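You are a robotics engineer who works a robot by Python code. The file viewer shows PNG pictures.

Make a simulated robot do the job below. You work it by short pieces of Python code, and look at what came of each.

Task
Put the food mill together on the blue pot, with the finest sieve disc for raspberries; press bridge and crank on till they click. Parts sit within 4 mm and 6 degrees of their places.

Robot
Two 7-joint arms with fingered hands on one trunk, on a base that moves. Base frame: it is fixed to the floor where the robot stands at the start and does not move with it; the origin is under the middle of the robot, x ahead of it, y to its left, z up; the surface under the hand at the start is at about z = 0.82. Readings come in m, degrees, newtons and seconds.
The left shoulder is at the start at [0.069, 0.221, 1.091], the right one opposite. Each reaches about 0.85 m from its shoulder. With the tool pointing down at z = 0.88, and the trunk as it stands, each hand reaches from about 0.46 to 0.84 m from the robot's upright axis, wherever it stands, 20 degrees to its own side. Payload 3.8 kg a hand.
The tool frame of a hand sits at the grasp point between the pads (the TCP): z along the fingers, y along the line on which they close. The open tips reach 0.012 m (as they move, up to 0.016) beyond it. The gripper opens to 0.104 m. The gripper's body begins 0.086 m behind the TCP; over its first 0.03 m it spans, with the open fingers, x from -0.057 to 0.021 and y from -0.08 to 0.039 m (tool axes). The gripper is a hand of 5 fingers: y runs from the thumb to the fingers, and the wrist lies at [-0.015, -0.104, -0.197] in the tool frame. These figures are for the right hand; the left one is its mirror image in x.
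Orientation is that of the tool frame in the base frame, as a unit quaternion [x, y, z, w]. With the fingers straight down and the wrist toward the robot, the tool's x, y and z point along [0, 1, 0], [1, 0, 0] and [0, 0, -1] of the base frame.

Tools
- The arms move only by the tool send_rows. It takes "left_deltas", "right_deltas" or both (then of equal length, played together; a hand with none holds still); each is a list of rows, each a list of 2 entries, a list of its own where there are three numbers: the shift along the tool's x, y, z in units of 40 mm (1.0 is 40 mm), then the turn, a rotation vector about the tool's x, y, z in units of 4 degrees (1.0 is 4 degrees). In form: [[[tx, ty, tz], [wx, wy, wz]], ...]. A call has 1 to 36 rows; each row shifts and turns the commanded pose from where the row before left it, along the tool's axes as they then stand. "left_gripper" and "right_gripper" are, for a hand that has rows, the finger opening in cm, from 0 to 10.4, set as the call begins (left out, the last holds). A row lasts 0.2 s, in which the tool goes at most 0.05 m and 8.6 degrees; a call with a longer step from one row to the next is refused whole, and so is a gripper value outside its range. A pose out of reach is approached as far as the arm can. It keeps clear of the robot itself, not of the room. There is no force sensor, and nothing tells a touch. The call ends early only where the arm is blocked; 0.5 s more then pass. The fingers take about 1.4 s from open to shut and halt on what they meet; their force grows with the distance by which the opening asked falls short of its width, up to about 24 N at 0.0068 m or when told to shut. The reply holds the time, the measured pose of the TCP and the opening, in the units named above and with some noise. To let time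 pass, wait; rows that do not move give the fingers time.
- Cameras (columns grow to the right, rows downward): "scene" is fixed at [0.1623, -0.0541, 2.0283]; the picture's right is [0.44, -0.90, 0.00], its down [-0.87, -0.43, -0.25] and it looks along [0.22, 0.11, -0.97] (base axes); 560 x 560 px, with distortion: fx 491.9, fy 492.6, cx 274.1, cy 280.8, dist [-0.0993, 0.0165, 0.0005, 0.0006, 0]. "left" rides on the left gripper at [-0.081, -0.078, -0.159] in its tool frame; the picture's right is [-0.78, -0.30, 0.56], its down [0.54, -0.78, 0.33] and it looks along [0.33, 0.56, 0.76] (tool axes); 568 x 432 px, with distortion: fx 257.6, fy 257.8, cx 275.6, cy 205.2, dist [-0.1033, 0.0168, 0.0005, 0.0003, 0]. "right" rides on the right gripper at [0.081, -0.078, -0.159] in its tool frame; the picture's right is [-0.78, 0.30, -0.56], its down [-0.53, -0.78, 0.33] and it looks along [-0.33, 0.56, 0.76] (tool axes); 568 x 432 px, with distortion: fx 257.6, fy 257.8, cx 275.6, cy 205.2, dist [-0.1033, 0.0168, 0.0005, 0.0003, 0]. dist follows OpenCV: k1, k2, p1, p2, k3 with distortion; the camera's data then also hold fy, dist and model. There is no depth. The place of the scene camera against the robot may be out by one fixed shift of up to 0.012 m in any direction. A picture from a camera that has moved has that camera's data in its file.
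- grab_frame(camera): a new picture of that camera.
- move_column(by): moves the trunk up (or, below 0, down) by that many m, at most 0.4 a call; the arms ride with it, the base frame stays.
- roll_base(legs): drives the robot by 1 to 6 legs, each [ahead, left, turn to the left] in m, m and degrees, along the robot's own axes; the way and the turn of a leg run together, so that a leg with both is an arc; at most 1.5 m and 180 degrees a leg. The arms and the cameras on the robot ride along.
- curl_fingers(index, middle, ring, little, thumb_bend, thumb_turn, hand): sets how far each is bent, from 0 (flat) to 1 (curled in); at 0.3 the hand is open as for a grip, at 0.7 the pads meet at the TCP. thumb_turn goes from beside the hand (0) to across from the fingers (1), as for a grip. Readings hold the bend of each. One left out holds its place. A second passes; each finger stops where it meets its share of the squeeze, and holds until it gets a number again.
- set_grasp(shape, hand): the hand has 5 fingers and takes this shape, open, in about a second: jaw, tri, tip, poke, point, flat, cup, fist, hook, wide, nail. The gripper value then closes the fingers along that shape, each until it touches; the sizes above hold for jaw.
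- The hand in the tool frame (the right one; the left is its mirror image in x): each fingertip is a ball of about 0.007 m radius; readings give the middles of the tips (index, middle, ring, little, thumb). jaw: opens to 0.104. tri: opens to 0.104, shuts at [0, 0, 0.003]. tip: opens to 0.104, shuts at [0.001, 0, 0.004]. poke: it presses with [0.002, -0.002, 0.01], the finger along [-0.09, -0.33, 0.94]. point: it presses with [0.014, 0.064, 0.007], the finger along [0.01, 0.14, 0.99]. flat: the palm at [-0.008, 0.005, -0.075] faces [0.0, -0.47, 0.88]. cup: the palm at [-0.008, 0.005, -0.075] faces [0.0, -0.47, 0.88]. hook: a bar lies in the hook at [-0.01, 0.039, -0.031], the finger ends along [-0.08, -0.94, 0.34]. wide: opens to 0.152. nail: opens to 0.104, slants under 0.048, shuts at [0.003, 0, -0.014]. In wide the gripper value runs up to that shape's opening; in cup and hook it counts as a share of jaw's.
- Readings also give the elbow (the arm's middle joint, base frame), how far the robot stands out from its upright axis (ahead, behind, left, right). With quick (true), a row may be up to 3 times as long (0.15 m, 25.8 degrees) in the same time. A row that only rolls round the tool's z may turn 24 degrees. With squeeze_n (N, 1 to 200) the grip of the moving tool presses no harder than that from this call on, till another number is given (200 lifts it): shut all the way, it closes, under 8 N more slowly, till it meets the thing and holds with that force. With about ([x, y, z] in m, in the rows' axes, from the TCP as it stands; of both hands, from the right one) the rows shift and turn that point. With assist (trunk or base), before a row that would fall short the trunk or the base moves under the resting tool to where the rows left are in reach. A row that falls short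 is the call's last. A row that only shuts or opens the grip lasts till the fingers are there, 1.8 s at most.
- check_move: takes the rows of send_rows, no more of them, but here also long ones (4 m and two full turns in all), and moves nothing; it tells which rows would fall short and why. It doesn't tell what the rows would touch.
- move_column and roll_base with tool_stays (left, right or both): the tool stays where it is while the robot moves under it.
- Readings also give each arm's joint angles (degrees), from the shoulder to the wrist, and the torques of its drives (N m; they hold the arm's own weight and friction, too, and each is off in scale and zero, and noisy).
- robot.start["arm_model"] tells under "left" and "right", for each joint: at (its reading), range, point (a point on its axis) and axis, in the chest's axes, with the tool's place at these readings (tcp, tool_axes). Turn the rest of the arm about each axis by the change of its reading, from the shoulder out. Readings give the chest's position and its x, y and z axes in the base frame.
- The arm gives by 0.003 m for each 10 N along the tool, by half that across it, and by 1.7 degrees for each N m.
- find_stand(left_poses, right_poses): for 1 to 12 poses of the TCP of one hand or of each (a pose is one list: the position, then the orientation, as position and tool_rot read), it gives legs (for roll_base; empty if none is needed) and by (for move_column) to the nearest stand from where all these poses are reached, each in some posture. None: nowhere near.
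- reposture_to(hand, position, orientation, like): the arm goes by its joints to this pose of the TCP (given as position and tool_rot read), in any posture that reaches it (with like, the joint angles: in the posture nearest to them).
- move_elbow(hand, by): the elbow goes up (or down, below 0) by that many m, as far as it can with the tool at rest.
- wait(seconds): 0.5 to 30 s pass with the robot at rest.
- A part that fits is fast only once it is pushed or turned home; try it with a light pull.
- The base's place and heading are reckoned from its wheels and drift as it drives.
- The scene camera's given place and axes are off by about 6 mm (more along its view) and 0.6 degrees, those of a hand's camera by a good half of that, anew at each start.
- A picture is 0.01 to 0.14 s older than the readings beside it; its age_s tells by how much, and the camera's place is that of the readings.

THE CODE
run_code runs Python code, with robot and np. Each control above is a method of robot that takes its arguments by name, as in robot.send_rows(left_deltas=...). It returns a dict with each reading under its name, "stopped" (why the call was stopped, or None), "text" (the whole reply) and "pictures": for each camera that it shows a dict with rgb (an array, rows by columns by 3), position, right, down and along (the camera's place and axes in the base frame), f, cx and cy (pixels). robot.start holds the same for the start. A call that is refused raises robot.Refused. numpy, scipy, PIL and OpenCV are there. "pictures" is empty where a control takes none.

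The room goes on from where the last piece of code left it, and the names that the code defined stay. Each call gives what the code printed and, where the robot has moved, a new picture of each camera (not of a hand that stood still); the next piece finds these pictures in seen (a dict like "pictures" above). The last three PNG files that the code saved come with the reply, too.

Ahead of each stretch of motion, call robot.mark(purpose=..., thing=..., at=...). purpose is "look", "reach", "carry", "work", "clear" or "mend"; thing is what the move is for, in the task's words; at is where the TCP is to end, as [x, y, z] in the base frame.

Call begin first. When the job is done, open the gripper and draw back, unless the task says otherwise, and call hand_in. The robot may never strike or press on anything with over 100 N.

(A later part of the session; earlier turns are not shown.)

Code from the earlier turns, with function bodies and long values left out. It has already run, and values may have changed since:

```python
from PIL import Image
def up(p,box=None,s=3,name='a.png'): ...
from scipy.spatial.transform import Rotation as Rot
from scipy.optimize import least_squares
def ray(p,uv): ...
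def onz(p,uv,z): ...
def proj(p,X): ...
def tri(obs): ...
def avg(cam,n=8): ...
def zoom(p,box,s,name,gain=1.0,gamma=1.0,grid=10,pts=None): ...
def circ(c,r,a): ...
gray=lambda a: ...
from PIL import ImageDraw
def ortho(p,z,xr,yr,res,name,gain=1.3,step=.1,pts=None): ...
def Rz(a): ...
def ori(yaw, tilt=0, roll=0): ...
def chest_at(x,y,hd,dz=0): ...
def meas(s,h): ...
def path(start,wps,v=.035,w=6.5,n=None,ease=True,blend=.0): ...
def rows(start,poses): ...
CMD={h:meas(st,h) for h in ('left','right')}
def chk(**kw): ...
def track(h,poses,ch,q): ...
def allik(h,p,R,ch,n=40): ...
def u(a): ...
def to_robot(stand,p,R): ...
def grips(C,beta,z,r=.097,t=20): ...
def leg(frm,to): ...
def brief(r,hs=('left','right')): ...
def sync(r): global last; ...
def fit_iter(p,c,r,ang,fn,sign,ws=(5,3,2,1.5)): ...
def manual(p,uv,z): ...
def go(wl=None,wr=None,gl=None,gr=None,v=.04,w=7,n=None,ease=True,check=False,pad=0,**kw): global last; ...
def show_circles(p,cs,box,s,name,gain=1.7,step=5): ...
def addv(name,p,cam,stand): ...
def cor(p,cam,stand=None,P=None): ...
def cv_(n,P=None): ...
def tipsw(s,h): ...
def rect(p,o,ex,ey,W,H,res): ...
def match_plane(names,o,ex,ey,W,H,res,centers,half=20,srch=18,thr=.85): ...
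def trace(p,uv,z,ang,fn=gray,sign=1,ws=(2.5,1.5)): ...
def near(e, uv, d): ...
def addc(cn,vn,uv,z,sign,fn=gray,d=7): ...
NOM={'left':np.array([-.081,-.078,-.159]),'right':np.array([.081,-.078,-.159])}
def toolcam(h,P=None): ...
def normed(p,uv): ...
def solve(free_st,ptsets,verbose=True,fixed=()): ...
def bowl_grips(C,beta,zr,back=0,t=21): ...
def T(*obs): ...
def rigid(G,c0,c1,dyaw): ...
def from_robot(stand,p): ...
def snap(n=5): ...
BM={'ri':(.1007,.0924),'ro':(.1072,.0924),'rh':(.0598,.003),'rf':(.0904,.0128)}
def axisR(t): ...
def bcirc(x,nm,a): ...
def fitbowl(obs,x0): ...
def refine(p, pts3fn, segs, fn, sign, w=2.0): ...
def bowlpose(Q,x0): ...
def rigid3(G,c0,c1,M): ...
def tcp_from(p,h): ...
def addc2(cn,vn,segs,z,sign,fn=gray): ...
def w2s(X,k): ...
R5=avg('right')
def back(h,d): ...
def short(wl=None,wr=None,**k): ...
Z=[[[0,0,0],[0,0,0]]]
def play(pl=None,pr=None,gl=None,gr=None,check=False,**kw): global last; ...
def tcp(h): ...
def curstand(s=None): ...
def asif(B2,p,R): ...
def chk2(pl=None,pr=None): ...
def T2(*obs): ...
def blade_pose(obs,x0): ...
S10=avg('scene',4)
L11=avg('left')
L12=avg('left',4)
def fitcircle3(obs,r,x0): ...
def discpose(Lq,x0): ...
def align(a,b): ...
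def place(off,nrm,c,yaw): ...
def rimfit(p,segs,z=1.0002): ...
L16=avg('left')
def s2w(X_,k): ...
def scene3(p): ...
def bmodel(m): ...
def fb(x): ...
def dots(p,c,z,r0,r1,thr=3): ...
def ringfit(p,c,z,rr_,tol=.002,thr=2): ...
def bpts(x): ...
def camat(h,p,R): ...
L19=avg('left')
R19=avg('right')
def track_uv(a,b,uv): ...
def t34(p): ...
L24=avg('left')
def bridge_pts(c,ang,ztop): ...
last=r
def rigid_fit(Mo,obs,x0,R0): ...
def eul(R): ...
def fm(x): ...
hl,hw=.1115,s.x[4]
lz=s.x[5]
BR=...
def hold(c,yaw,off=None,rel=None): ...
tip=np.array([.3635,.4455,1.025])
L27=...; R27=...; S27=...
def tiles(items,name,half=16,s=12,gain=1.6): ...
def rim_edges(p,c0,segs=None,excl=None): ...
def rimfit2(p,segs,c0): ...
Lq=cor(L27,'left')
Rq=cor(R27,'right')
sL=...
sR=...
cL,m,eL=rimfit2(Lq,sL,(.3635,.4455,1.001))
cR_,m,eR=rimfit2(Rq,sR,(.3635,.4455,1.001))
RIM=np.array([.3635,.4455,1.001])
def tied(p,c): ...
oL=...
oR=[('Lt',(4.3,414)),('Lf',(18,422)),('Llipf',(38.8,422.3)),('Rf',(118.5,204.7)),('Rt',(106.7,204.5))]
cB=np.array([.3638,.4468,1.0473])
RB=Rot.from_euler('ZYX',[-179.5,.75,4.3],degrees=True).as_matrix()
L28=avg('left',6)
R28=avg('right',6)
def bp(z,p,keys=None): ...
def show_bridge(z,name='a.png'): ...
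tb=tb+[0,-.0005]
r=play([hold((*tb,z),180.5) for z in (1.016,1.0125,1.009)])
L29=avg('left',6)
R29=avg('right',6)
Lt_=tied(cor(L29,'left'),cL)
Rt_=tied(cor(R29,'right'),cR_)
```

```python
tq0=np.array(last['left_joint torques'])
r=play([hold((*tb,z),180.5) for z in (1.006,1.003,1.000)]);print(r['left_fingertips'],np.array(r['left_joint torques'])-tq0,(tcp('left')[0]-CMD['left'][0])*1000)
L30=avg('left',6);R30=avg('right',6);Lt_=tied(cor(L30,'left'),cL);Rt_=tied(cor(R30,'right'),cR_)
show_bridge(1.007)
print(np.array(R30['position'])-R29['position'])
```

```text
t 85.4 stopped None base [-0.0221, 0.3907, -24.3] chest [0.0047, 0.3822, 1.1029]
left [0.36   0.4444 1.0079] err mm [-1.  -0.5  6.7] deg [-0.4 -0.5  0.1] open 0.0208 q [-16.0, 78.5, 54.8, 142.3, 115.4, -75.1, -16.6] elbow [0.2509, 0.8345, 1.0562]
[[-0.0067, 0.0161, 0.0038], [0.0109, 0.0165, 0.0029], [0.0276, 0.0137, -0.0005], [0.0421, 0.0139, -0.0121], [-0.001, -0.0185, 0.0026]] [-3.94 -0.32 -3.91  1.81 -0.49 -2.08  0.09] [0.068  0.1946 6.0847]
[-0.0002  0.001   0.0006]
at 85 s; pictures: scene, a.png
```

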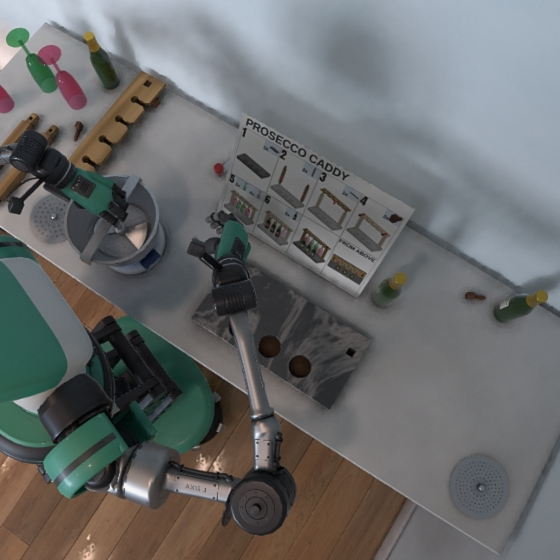

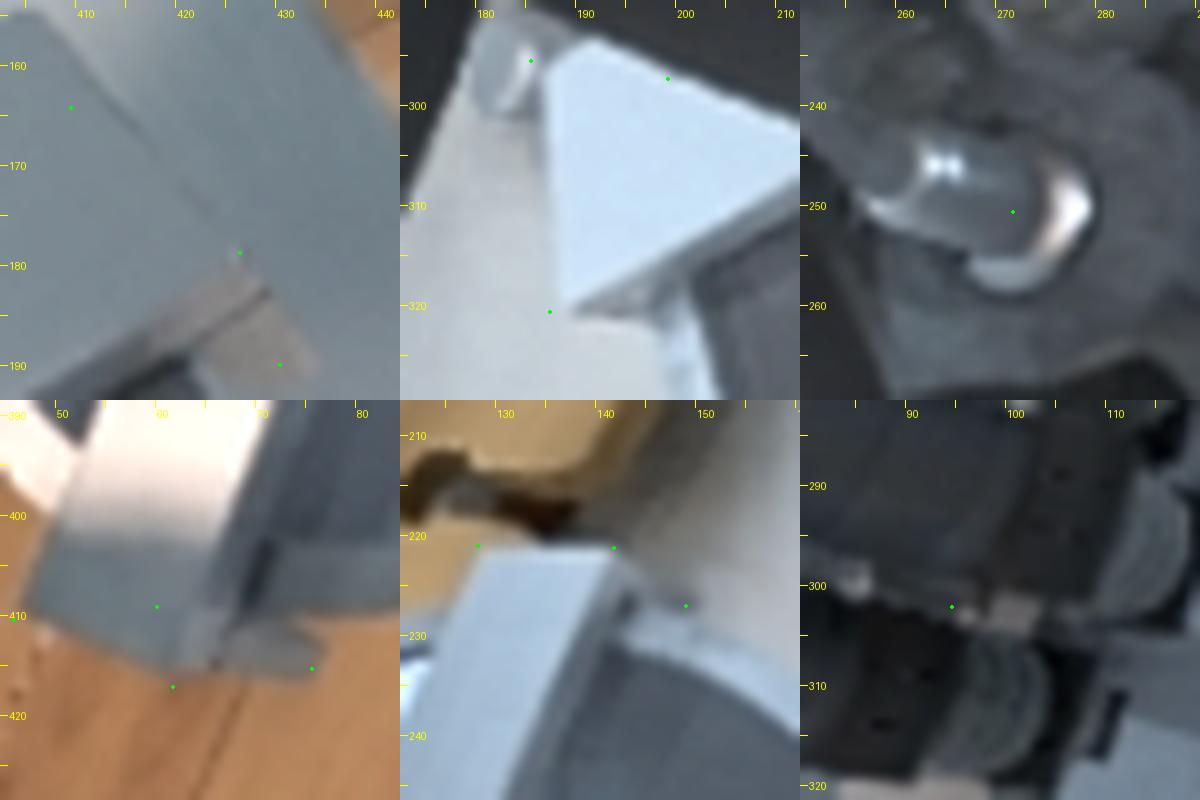

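```python
r=play([hold((*tb,z),180.5) for z in (.998,.996)]);print(r['left_fingertips'],np.array(r['left_joint torques'])-tq0,(tcp('left')[0]-CMD['left'][0])*1000,tcp('left')[0])
L31=avg('left',6);R31=avg('right',6);Lt_=tied(cor(L31,'left'),cL);Rt_=tied(cor(R31,'right'),cR_)
show_bridge(1.007)
```

```text
t 86.2 stopped None base [-0.0221, 0.3908, -24.3] chest [0.0044, 0.3823, 1.1029]
left [0.3611 0.4441 1.008 ] err mm [ 0.1 -0.8 10.8] deg [-0.6 -0.9  0.2] open 0.0213 q [-16.0, 78.1, 54.8, 142.6, 115.1, -75.0, -16.8] elbow [0.2488, 0.8348, 1.0536]
[[-0.0067, 0.0161, 0.0038], [0.0108, 0.0174, 0.003], [0.0267, 0.0141, -0.0009], [0.0421, 0.0139, -0.0121], [-0.0008, -0.0179, 0.0025]] [-5.65 -0.31 -5.37  2.46 -0.49 -2.73  0.08] [-0.9522 -1.4409 10.7709] [0.36   0.4434 1.008 ]
at 86 s; pictures: scene, a.png
```

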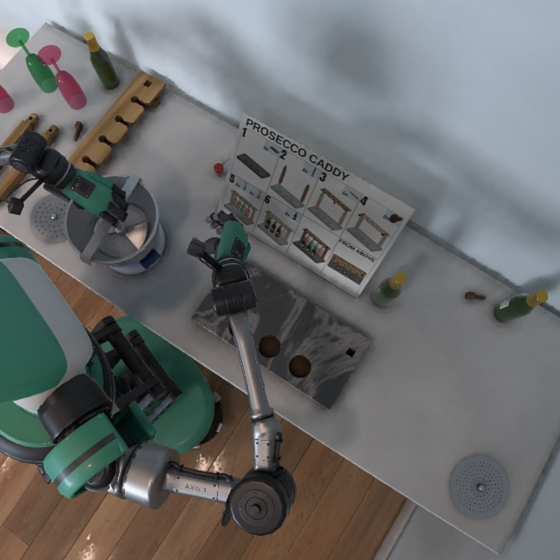

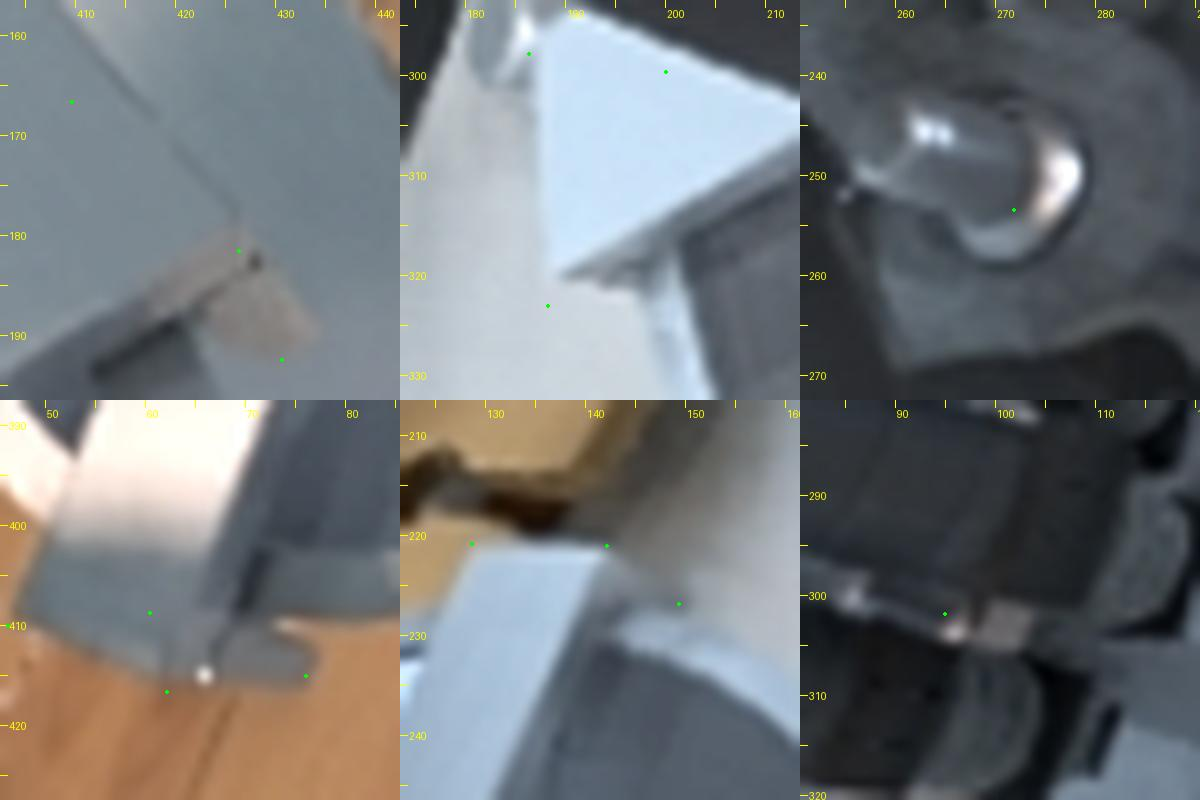

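```python
r=play([hold((*tb,z),180.5) for z in (1.002,1.007,1.010,1.012)]);print(r['left_fingertips'],np.array(r['left_joint torques'])-tq0,(tcp('left')[0]-CMD['left'][0])*1000,tcp('left')[0])
L32=avg('left',6);R32=avg('right',6);Lt_=tied(cor(L32,'left'),cL);Rt_=tied(cor(R32,'right'),cR_)
show_bridge(1.012)
sR2=[[(150,234),(166,248),(175,272),(176,305),(168,340),(150,368),(125,390),(100,401),(82,403)]]
for R_ in (R29,R31,R32):
    q=cor(R_,'right');e=refine(q,lambda a:circ(cR_,.1006,np.radians(a)),sR2,gray,1,4)
    s=least_squares(lambda z:np.hypot(*(onz(q,e,z[0])[:,:2]-cR_[:2]).T)-.1006,[1.0],loss='soft_l1',f_scale=.0002,x_scale=.001);print('rim z',s.x,np.median(np.abs(s.fun)))
```

```text
t 87.5 stopped None base [-0.0221, 0.3907, -24.3] chest [0.0064, 0.3808, 1.1026]
left [0.3616 0.4451 1.012 ] err mm [ 0.6  0.2 -1.2] deg [-0.1  0.3  0.1] open 0.0196 q [-15.1, 79.5, 54.7, 141.6, 116.8, -75.6, -16.2] elbow [0.2527, 0.8316, 1.0632]
[[-0.0067, 0.0161, 0.0038], [0.0114, 0.0172, 0.0039], [0.0275, 0.0147, 0.0], [0.0421, 0.0139, -0.0121], [-0.0016, -0.0184, 0.0034]] [ 2.12 -0.44  1.59 -0.56  0.27  0.74  0.09] [ 0.133   0.6361 -1.0542] [0.3611 0.4455 1.0122]
rim z [0.997] 0.00022182608989736868
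rim z [1.0001] 0.00016686351565141366
rim z [1.0009] 0.001047554237346017
at 87 s; pictures: scene, left, a.png
```

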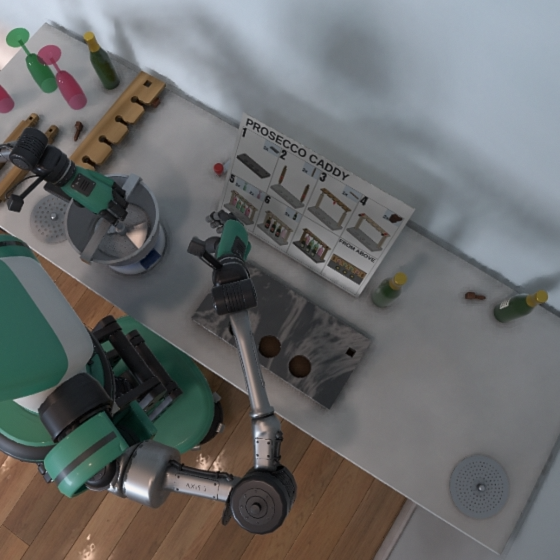

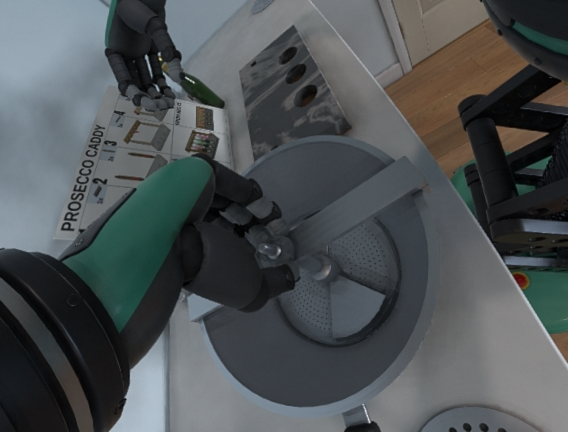

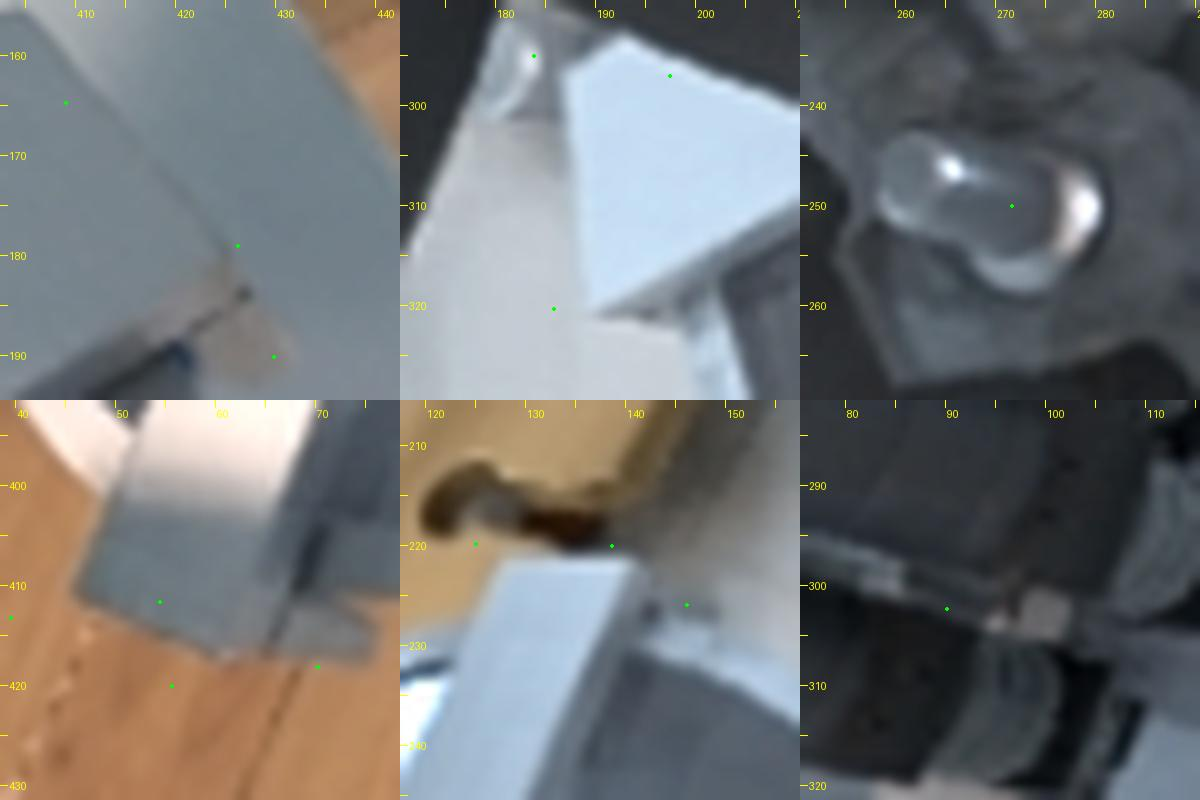

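```python
S32=avg('scene',8)
BM['c']=(.1006,0.)
sL2=[[(290,155),(320,146),(350,146)],[(420,215),(428,250),(426,290),(412,335),(385,375),(350,400),(310,408),(270,398),(238,375),(217,340)]]
def rim5(p,segs,x0):
    x=np.array(x0,float)
    for w in (5,2):
        e=refine(p,lambda a:bcirc(x,'c',a),segs,gray,1,w);x,m=fitbowl([(p,'c',e)],x)
    return x,m,len(e)
for nm,L_ in (('before',L29),('pressed',L31),('pulled',L32)):
    x,m,n=rim5(cor(L_,'left'),sL2,np.r_[cL,0,0]);print(nm,x[:3],np.degrees(x[3:]).round(2),round(m,2),n)
sR3=[[(152,236),(166,248),(175,272),(176,305),(168,340),(150,368),(125,390),(100,401),(82,403)],[(50,393),(40,378),(35.5,345),(37,325)],[(85,253),(100,241)]]
for nm,R_ in (('before',R29),('pressed',R31),('pulled',R32)):
    x,m,n=rim5(cor(R_,'right'),sR3,np.r_[cR_,0,0]);print(nm,x[:3],np.degrees(x[3:]).round(2),round(m,2),n)
a=np.hstack([R_['rgb'][200:432,10:230] for R_ in (R29,R31,R32)]);up(np.clip(a*1.5,0,255).astype(np.uint8),None,2.4,'a.png')
a=np.hstack([S_['rgb'][160:290,35:175] for S_ in (S27,S32)]);up(np.clip(a*1.4,0,255).astype(np.uint8),None,5,'b.png')
```

```text
before [0.3625 0.4432 0.9994] [-0.    0.04] 0.09 45
pressed [0.3625 0.4423 0.9999] [-0.06 -0.02] 0.11 34
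pulled [0.3637 0.4437 1.0012] [-1.25  0.21] 0.09 49
before [0.3646 0.4425 0.9992] [ 0.03 -0.05] 0.3 72
pressed [0.3651 0.4439 0.9999] [-0.08  0.08] 0.31 75
pulled [0.3662 0.4439 0.9998] [-0.82  0.05] 0.11 70
at 87 s; pictures: a.png, b.png
```

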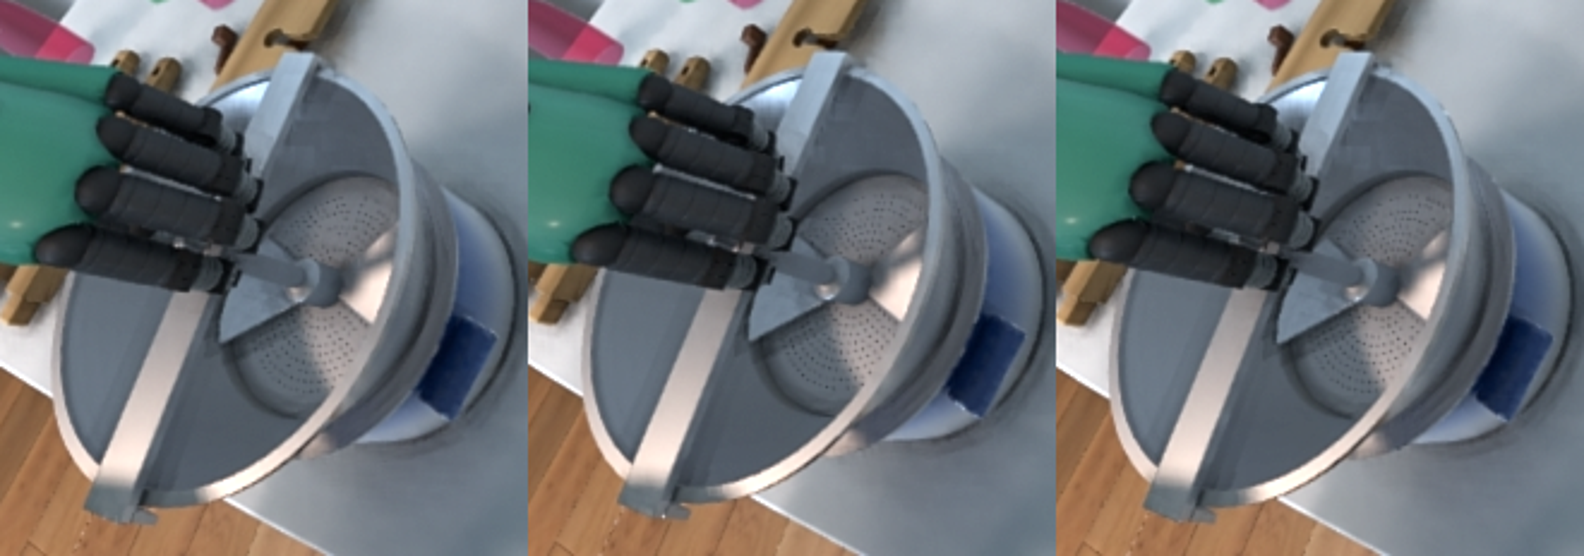

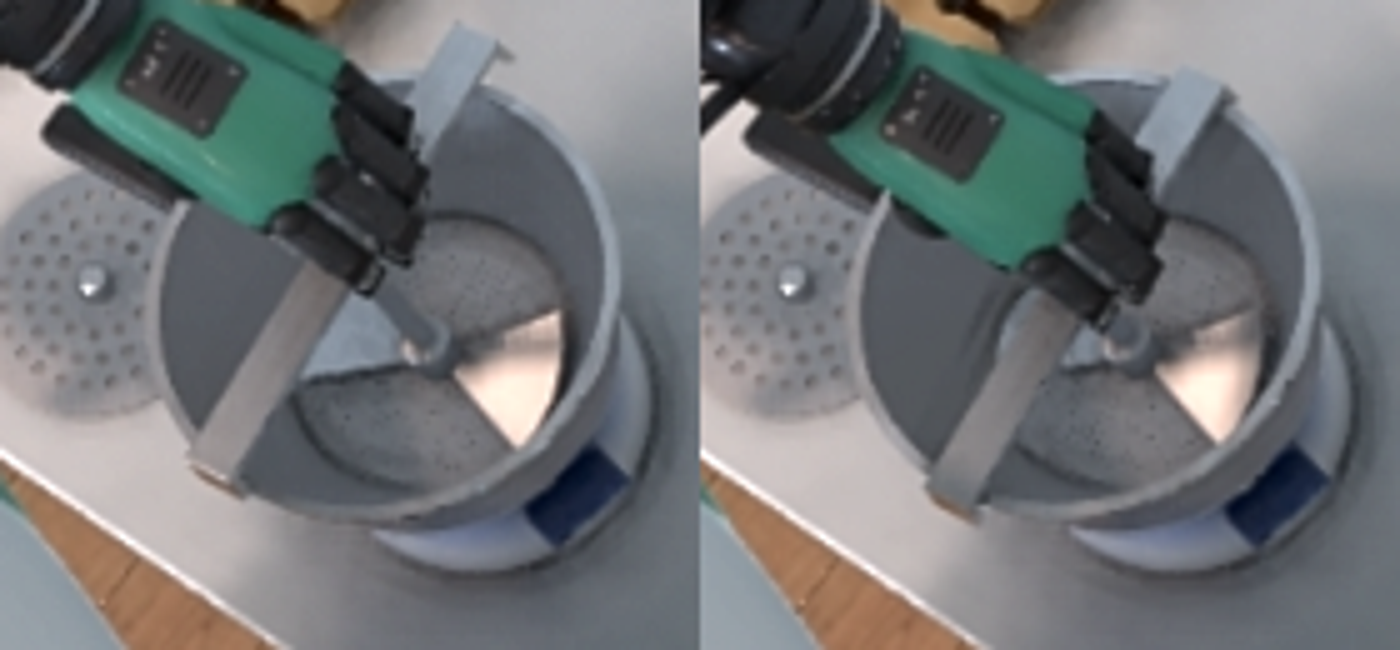

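```python
tb2=tb+[.0005,0]
r=play([hold((*tb2,z),180.5) for z in (1.009,1.0065)]);print(np.array(r['left_joint torques'])-tq0,(tcp('left')[0]-CMD['left'][0])*1000,tcp('left')[0])
q=cor(L11,'left')
zoom(L11,(225,0,335,230),4.5,'a.png',1.8)
hubt=[(288,149),(292,140),(299.5,136.7),(304.5,143),(301.5,150),(294,153.7)]
for z in (.835,.8375,.84): print(z,manual(q,hubt,z))
print('hub base',manual(q,[(300,160.5),(306,157.5),(310,149),(296,158.5)],.821))
print('arm',onz(q,[(311,146),(338,147.5),(306,158),(360,164.5),(376,152),(370.5,165)],.825))
print('knob',manual(q,[(339.5,143),(345,131.5),(356,127.3),(365,133),(364,144),(352,151)],.858))
zoom(R5,(290,50,440,150),7,'b.png',1.7)
```

```text
t 88.4 stopped None base [-0.0221, 0.3907, -24.3] chest [0.0059, 0.3804, 1.1028]
left [0.3618 0.4436 1.0087] err mm [ 0.3 -1.3  1. ] deg [-0.2  0.   0.1] open 0.0194 q [-15.3, 79.0, 54.4, 141.9, 116.2, -75.4, -16.5] elbow [0.2536, 0.8321, 1.0614]
[-0.26  0.01 -0.44  0.49  0.04 -0.78  0.07] [-0.4776 -0.6511  1.2223] [0.361  0.4442 1.0089]
0.835 [0.7113 0.3176 0.0107]
0.8375 [0.7094 0.3193 0.0106]
0.84 [0.7076 0.3211 0.0105]
hub base [0.7111 0.3189 0.0101]
arm [[0.6983 0.3148 0.825 ]
 [0.6653 0.3215 0.825 ]
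 [0.702  0.3295 0.825 ]
 [0.64   0.3437 0.825 ]
 [0.6257 0.3319 0.825 ]
 [0.6298 0.3452 0.825 ]]
knob [0.6369 0.3364 0.0119]
at 88 s; pictures: scene, a.png, b.png
```

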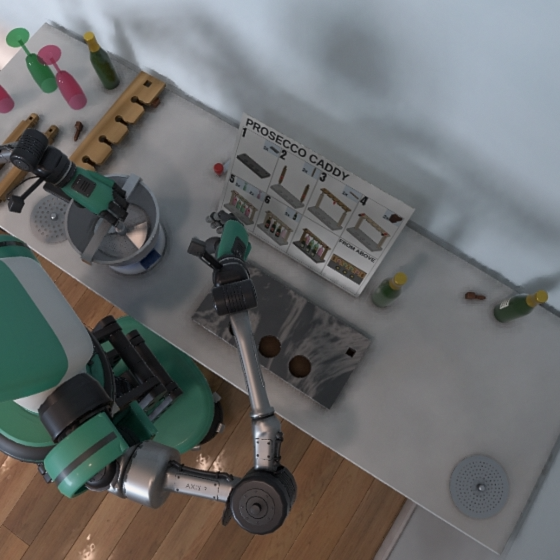

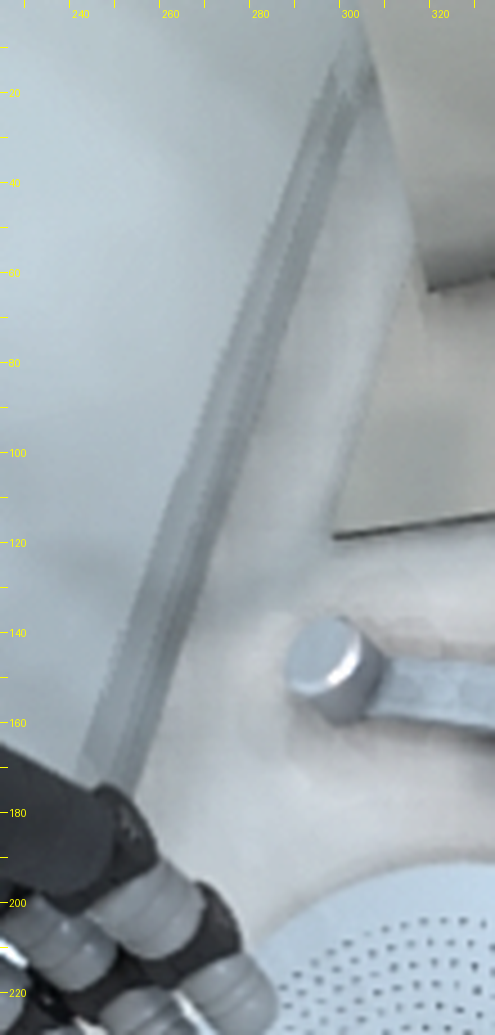

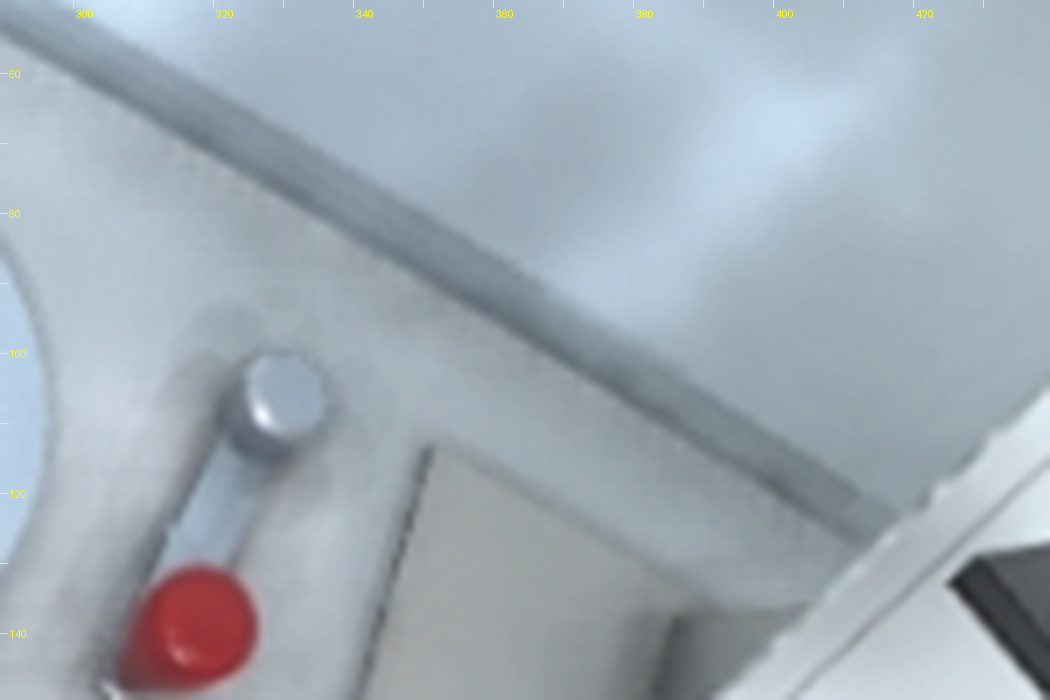

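```python
print('table edge',onz(q,[(254,176),(270,122),(305,22)],.82),'wall',onz(q,[(242,168),(259,115),(298,15)],.82),'plate',onz(q,[(298.5,118.7),(490,96.5),(319.5,64)],.822))
hub4=t34([.7102,.3191,.8375])
# rough hand hull (left hand, tool frame)
HULL=np.array([(x_,y_,z_) for x_,y_,z_ in [(.058,.04,-.012),(.058,.06,-.04),(.058,.05,-.075),(.057,.039,-.09),(.057,-.03,-.116),(-.024,.06,-.05),(-.024,.039,-.09),(-.021,-.08,-.116),(.05,-.10,-.15),(.07,-.104,-.197),(.015,-.15,-.197),(.06,-.14,-.197),(-.081,-.078,-.159),(-.105,-.06,-.17),(-.10,-.10,-.15)]])
we=onz(q,[(242,168),(298,15)],.82);wn=np.array([we[0,1]-we[1,1],we[1,0]-we[0,0]]);wn/=np.linalg.norm(wn)
for yaw,ro in [(-65,0),(-80,0),(-90,0),(-80,8),(-65,8),(-96,0)]:
    R=ori(yaw,0,ro);g=np.r_[hub4[:2],.835]-.0025*R[:,0];Hh=HULL@R.T+g
    print(yaw,ro,'wall gap',round(float(np.min(-(Hh[:,:2]-we[0,:2])@wn)),3),'cam',(R@NOM['left']+g).round(3),'min y',Hh[:,1].min().round(3))
    pl=path(CMD['left'],[(CMD['left'][0]+[0,0,.045],CMD['left'][1]),((.55,.41,1.05),ori(yaw)),(g+[-.02,.02,.12],R),(g+[0,0,.04],R),(g,R)],v=.045);print('   ',chk2(pl)[:150])
```

```text
table edge [[0.7783 0.3432 0.82  ]
 [0.7731 0.2625 0.82  ]
 [0.7512 0.0762 0.82  ]] wall [[0.804  0.3293 0.82  ]
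 [0.7977 0.2447 0.82  ]
 [0.7696 0.0478 0.82  ]] plate [[0.725  0.27   0.822 ]
 [0.5327 0.2876 0.822 ]
 [0.7087 0.1861 0.822 ]]
-65 0 wall gap 0.014 cam [0.601 0.356 0.994] min y 0.255
    every row is in reach
-80 0 wall gap 0.022 cam [0.614 0.383 0.994] min y 0.257
    every row is in reach
-90 0 wall gap 0.03 cam [0.626 0.398 0.994] min y 0.26
    every row is in reach
-80 8 wall gap 0.028 cam [0.593 0.379 0.981] min y 0.255
    every row is in reach
-65 8 wall gap 0.019 cam [0.582 0.347 0.981] min y 0.252
    every row is in reach
-96 0 wall gap 0.027 cam [0.635 0.407 0.994] min y 0.255
    every row is in reach
at 88 s; pictures: scene
```

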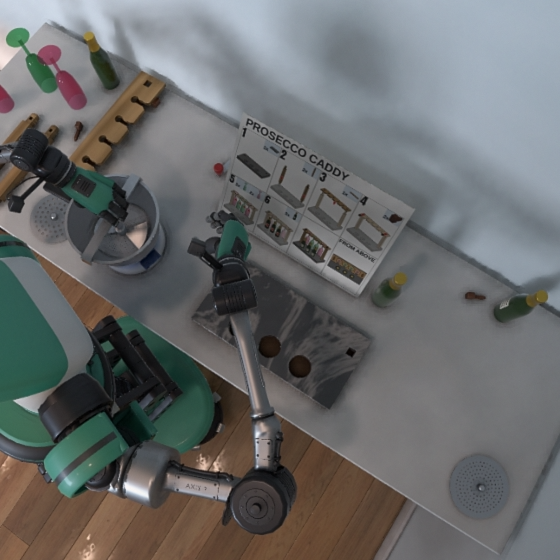

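```python
def line3(pa,uva,pb,uvb):
    n1=np.cross(*ray(pa,uva));n2=np.cross(*ray(pb,uvb));out=[]
    for y in (.2,.32):
        out.append(np.linalg.solve(np.array([n1,n2,[0,1,0]]),[n1@pa['position'],n2@pb['position'],y]))
    return np.array(out)
print(line3(cv_('L11'),[(242,168),(298,15)],cv_('R5'),[(302,51),(417,123)]))
print(line3(cv_('L11'),[(254,176),(305,22)],cv_('R5'),[(290,56.5),(411,128)]))
print(line3(cv_('L11'),[(242,168),(298,15)],cv_('S'),[(202,110),(235,125)]))
zoom(L24,(120,280,300,432),5,'a.png',1.8)
```

```text
[[0.7565 0.2    0.8454]
 [0.765  0.32   0.8509]]
[[0.752  0.2    0.8294]
 [0.7608 0.32   0.833 ]]
[[0.7774 0.2    0.8276]
 [0.7684 0.32   0.848 ]]
at 88 s; pictures: a.png
```

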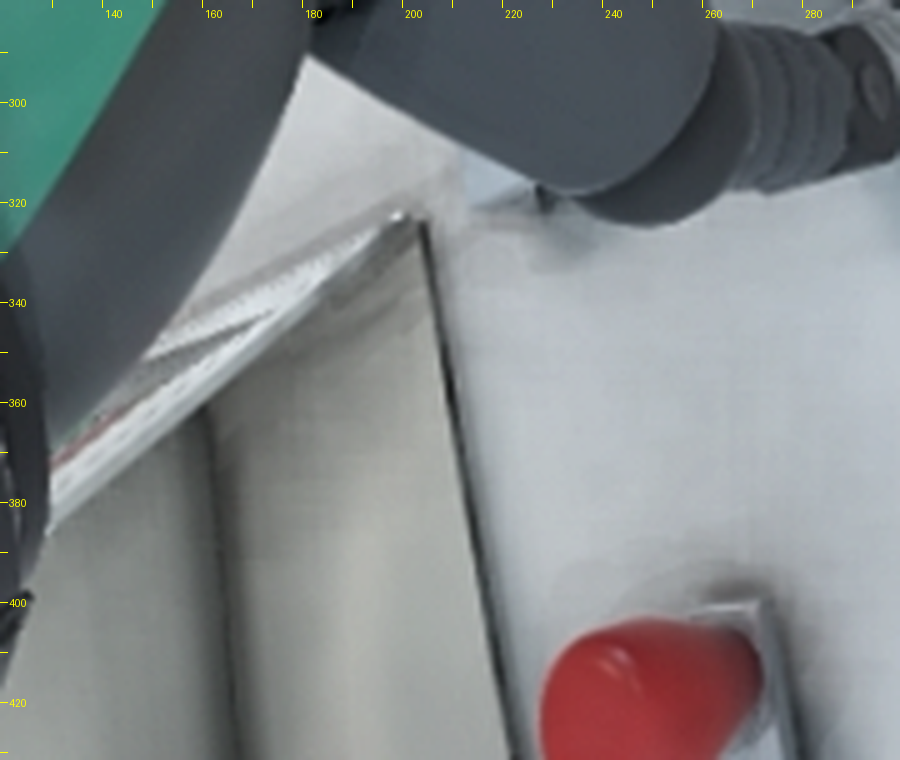

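```python
ims=[]
for nm,p in [('S',scene3(S10)),('L0',cv_('L0')),('L11',cor(L11,'left')),('R5',cv_('R5')),('L12',cor(L12,'left')),('L19',cor(L19,'left')),('R19',cor(R19,'right')),('L16',cor(L16,'left'))]:
    im=ortho(p,.82,(.72,.87),(.15,.65),.0008,None,gain=1.5,step=.02);ImageDraw.Draw(im).text((200,170),nm+str(np.round(p['position'],2)),fill='red');ims.append(np.array(im))
Image.fromarray(np.vstack([np.hstack(ims[i:i+2]) for i in range(0,8,2)])).save('a.png')
```

```text
at 88 s; pictures: a.png
```

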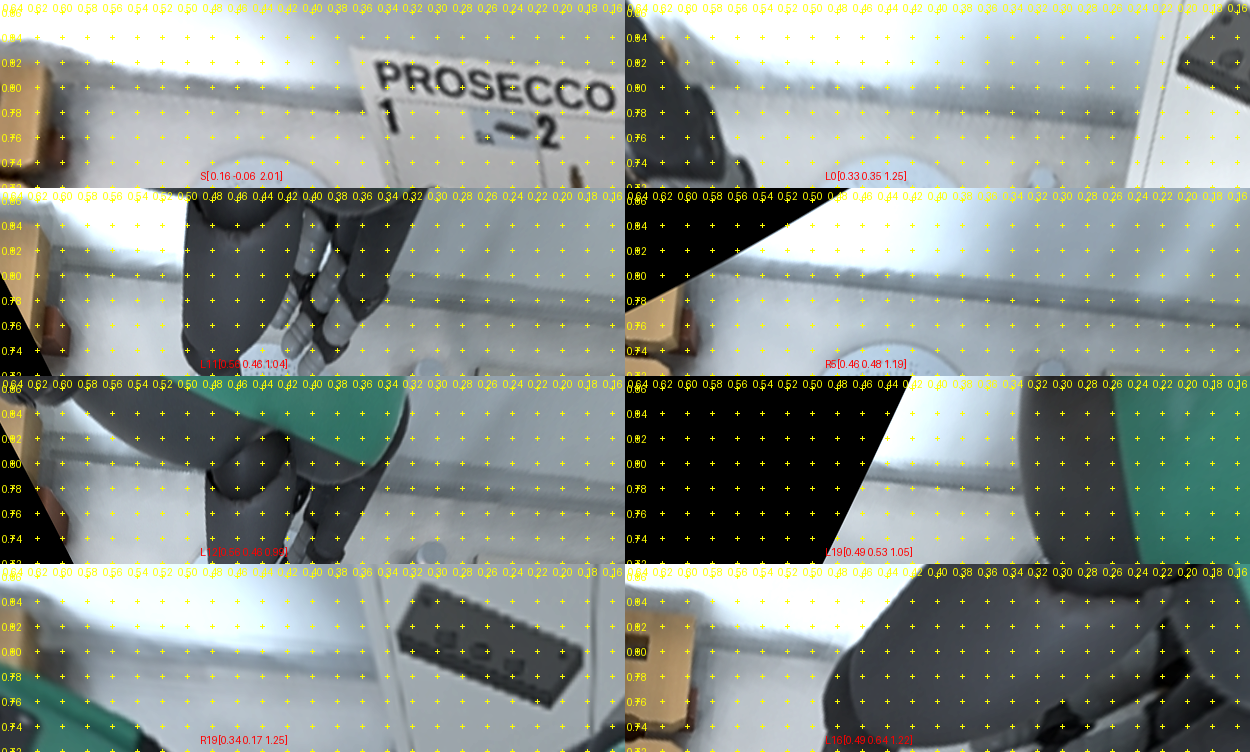

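```python
Rk=ori(-88);gK=np.r_[hub4[:2],.8345]-.0025*Rk[:,0]
p0,R0_=CMD['left']
pl=path(CMD['left'],[(p0+[0,0,.045],R0_),((.54,.44,1.05),Rk),((.675,.40,.96),Rk),(gK+[-.003,.022,.07],Rk),(gK+[0,0,.036],Rk)],v=.04)
print(chk2(pl+[(gK,Rk)]))
robot.mark(purpose='clear',thing='bridge',at=[float(x) for x in p0+[0,0,.045]])
r=robot.send_rows(left_deltas=Z*2,left_gripper=3.8);last=r;print(r['left_opening'])
robot.mark(purpose='reach',thing='crank',at=[float(x) for x in gK])
r=play(pl)
L33=avg('left');R33=avg('right');S33=avg('scene',6);Lq=cor(L33,'left')
zoom(Lq,(230,170,430,330),5.5,'a.png',1.8,pts=proj(Lq,circ(hub4,.0105,np.radians(np.arange(0,360,20.)))))
zoom(R33,(20,205,230,432),4.5,'b.png',1.6);zoom(S33,(40,160,175,285),7,'c.png',1.5)
```

```text
every row is in reach
0.0367
Traceback (most recent call last):
  File "code92", line 9, in <module>
    r=play(pl)
  File "code36", line 17, in play
    r=robot.send_rows(**a,**kw);last=r
Refused: row 5 steps farther than a row can; nothing moved
at 90 s; pictures: scene, left
```

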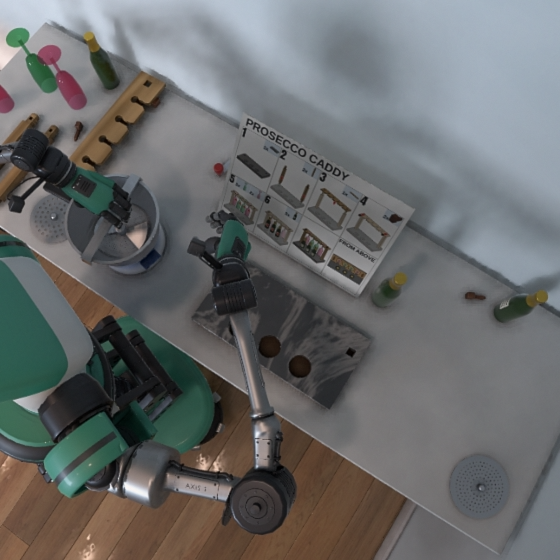

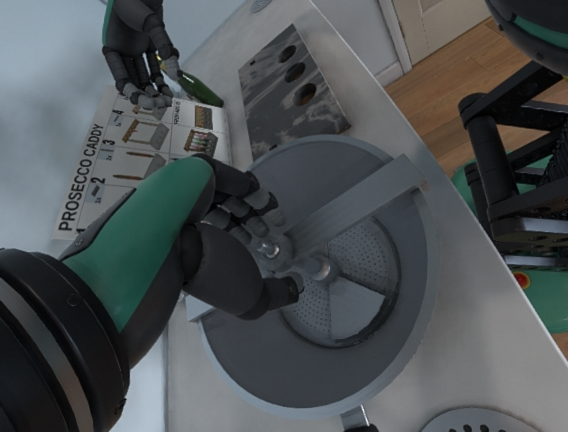

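```python
L33a=avg('left');R33a=avg('right')
pl=path(CMD['left'],[(p0+[0,0,.045],R0_),((.54,.44,1.05),Rk),((.675,.40,.96),Rk),(gK+[-.003,.022,.07],Rk),(gK+[0,0,.036],Rk)],v=.034)
print(max(np.linalg.norm(x_[0])*.04 for x_ in rows(CMD['left'],pl)),[x_[0].round(3).tolist() for x_ in pl[:4]])
r=play(pl)
L33=avg('left');R33=avg('right');S33=avg('scene',6);Lq=cor(L33,'left')
zoom(Lq,(230,170,430,330),5.5,'a.png',1.8,pts=proj(Lq,circ(hub4,.0105,np.radians(np.arange(0,360,20.)))))
zoom(R33,(20,205,230,432),4.5,'b.png',1.6);zoom(S33,(40,160,175,285),7,'c.png',1.5)
```

```text
0.0425175462753293 [[0.361, 0.445, 1.033], [0.362, 0.445, 1.053], [0.377, 0.445, 1.053], [0.408, 0.444, 1.052]]
t 94.1 stopped stopped in row 13 (left hand): the arm was blocked; the commanded pose is now the measured one base [-0.0221, 0.3908, -24.3] chest [0.0059, 0.3808, 1.104]
left [0.6527 0.4143 0.9873] err mm [-54.5  94.2 116.8] deg [ 0.3  0.9 -0.3] open 0.0379 q [79.0, 43.4, -31.9, 69.4, 86.0, -97.4, -45.7] elbow [0.4072, 0.6521, 1.0317]
time: 94.1
left_position: [0.6527, 0.4143, 0.9873]
left_tool_rot: [1.0, 0.015, -0.008, -0.003]
left_opening: 0.0379
left_shape: jaw
left_bend: [0.55, 0.55, 0.55, 0.55, 0.55, 1.0]
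left_fingertips: [[-0.0053, 0.0258, 0.0041], [0.0124, 0.0266, 0.0047], [0.0283, 0.026, 0.001], [0.0414, 0.0296, -0.012], [-0.0007, -0.0264, 0.0028]]
left_joint angles: [79.0, 43.4, -31.9, 69.4, 86.0, -97.4, -45.7]
left_jo
at 94 s; pictures: scene, left, a.png, b.png, c.png
```

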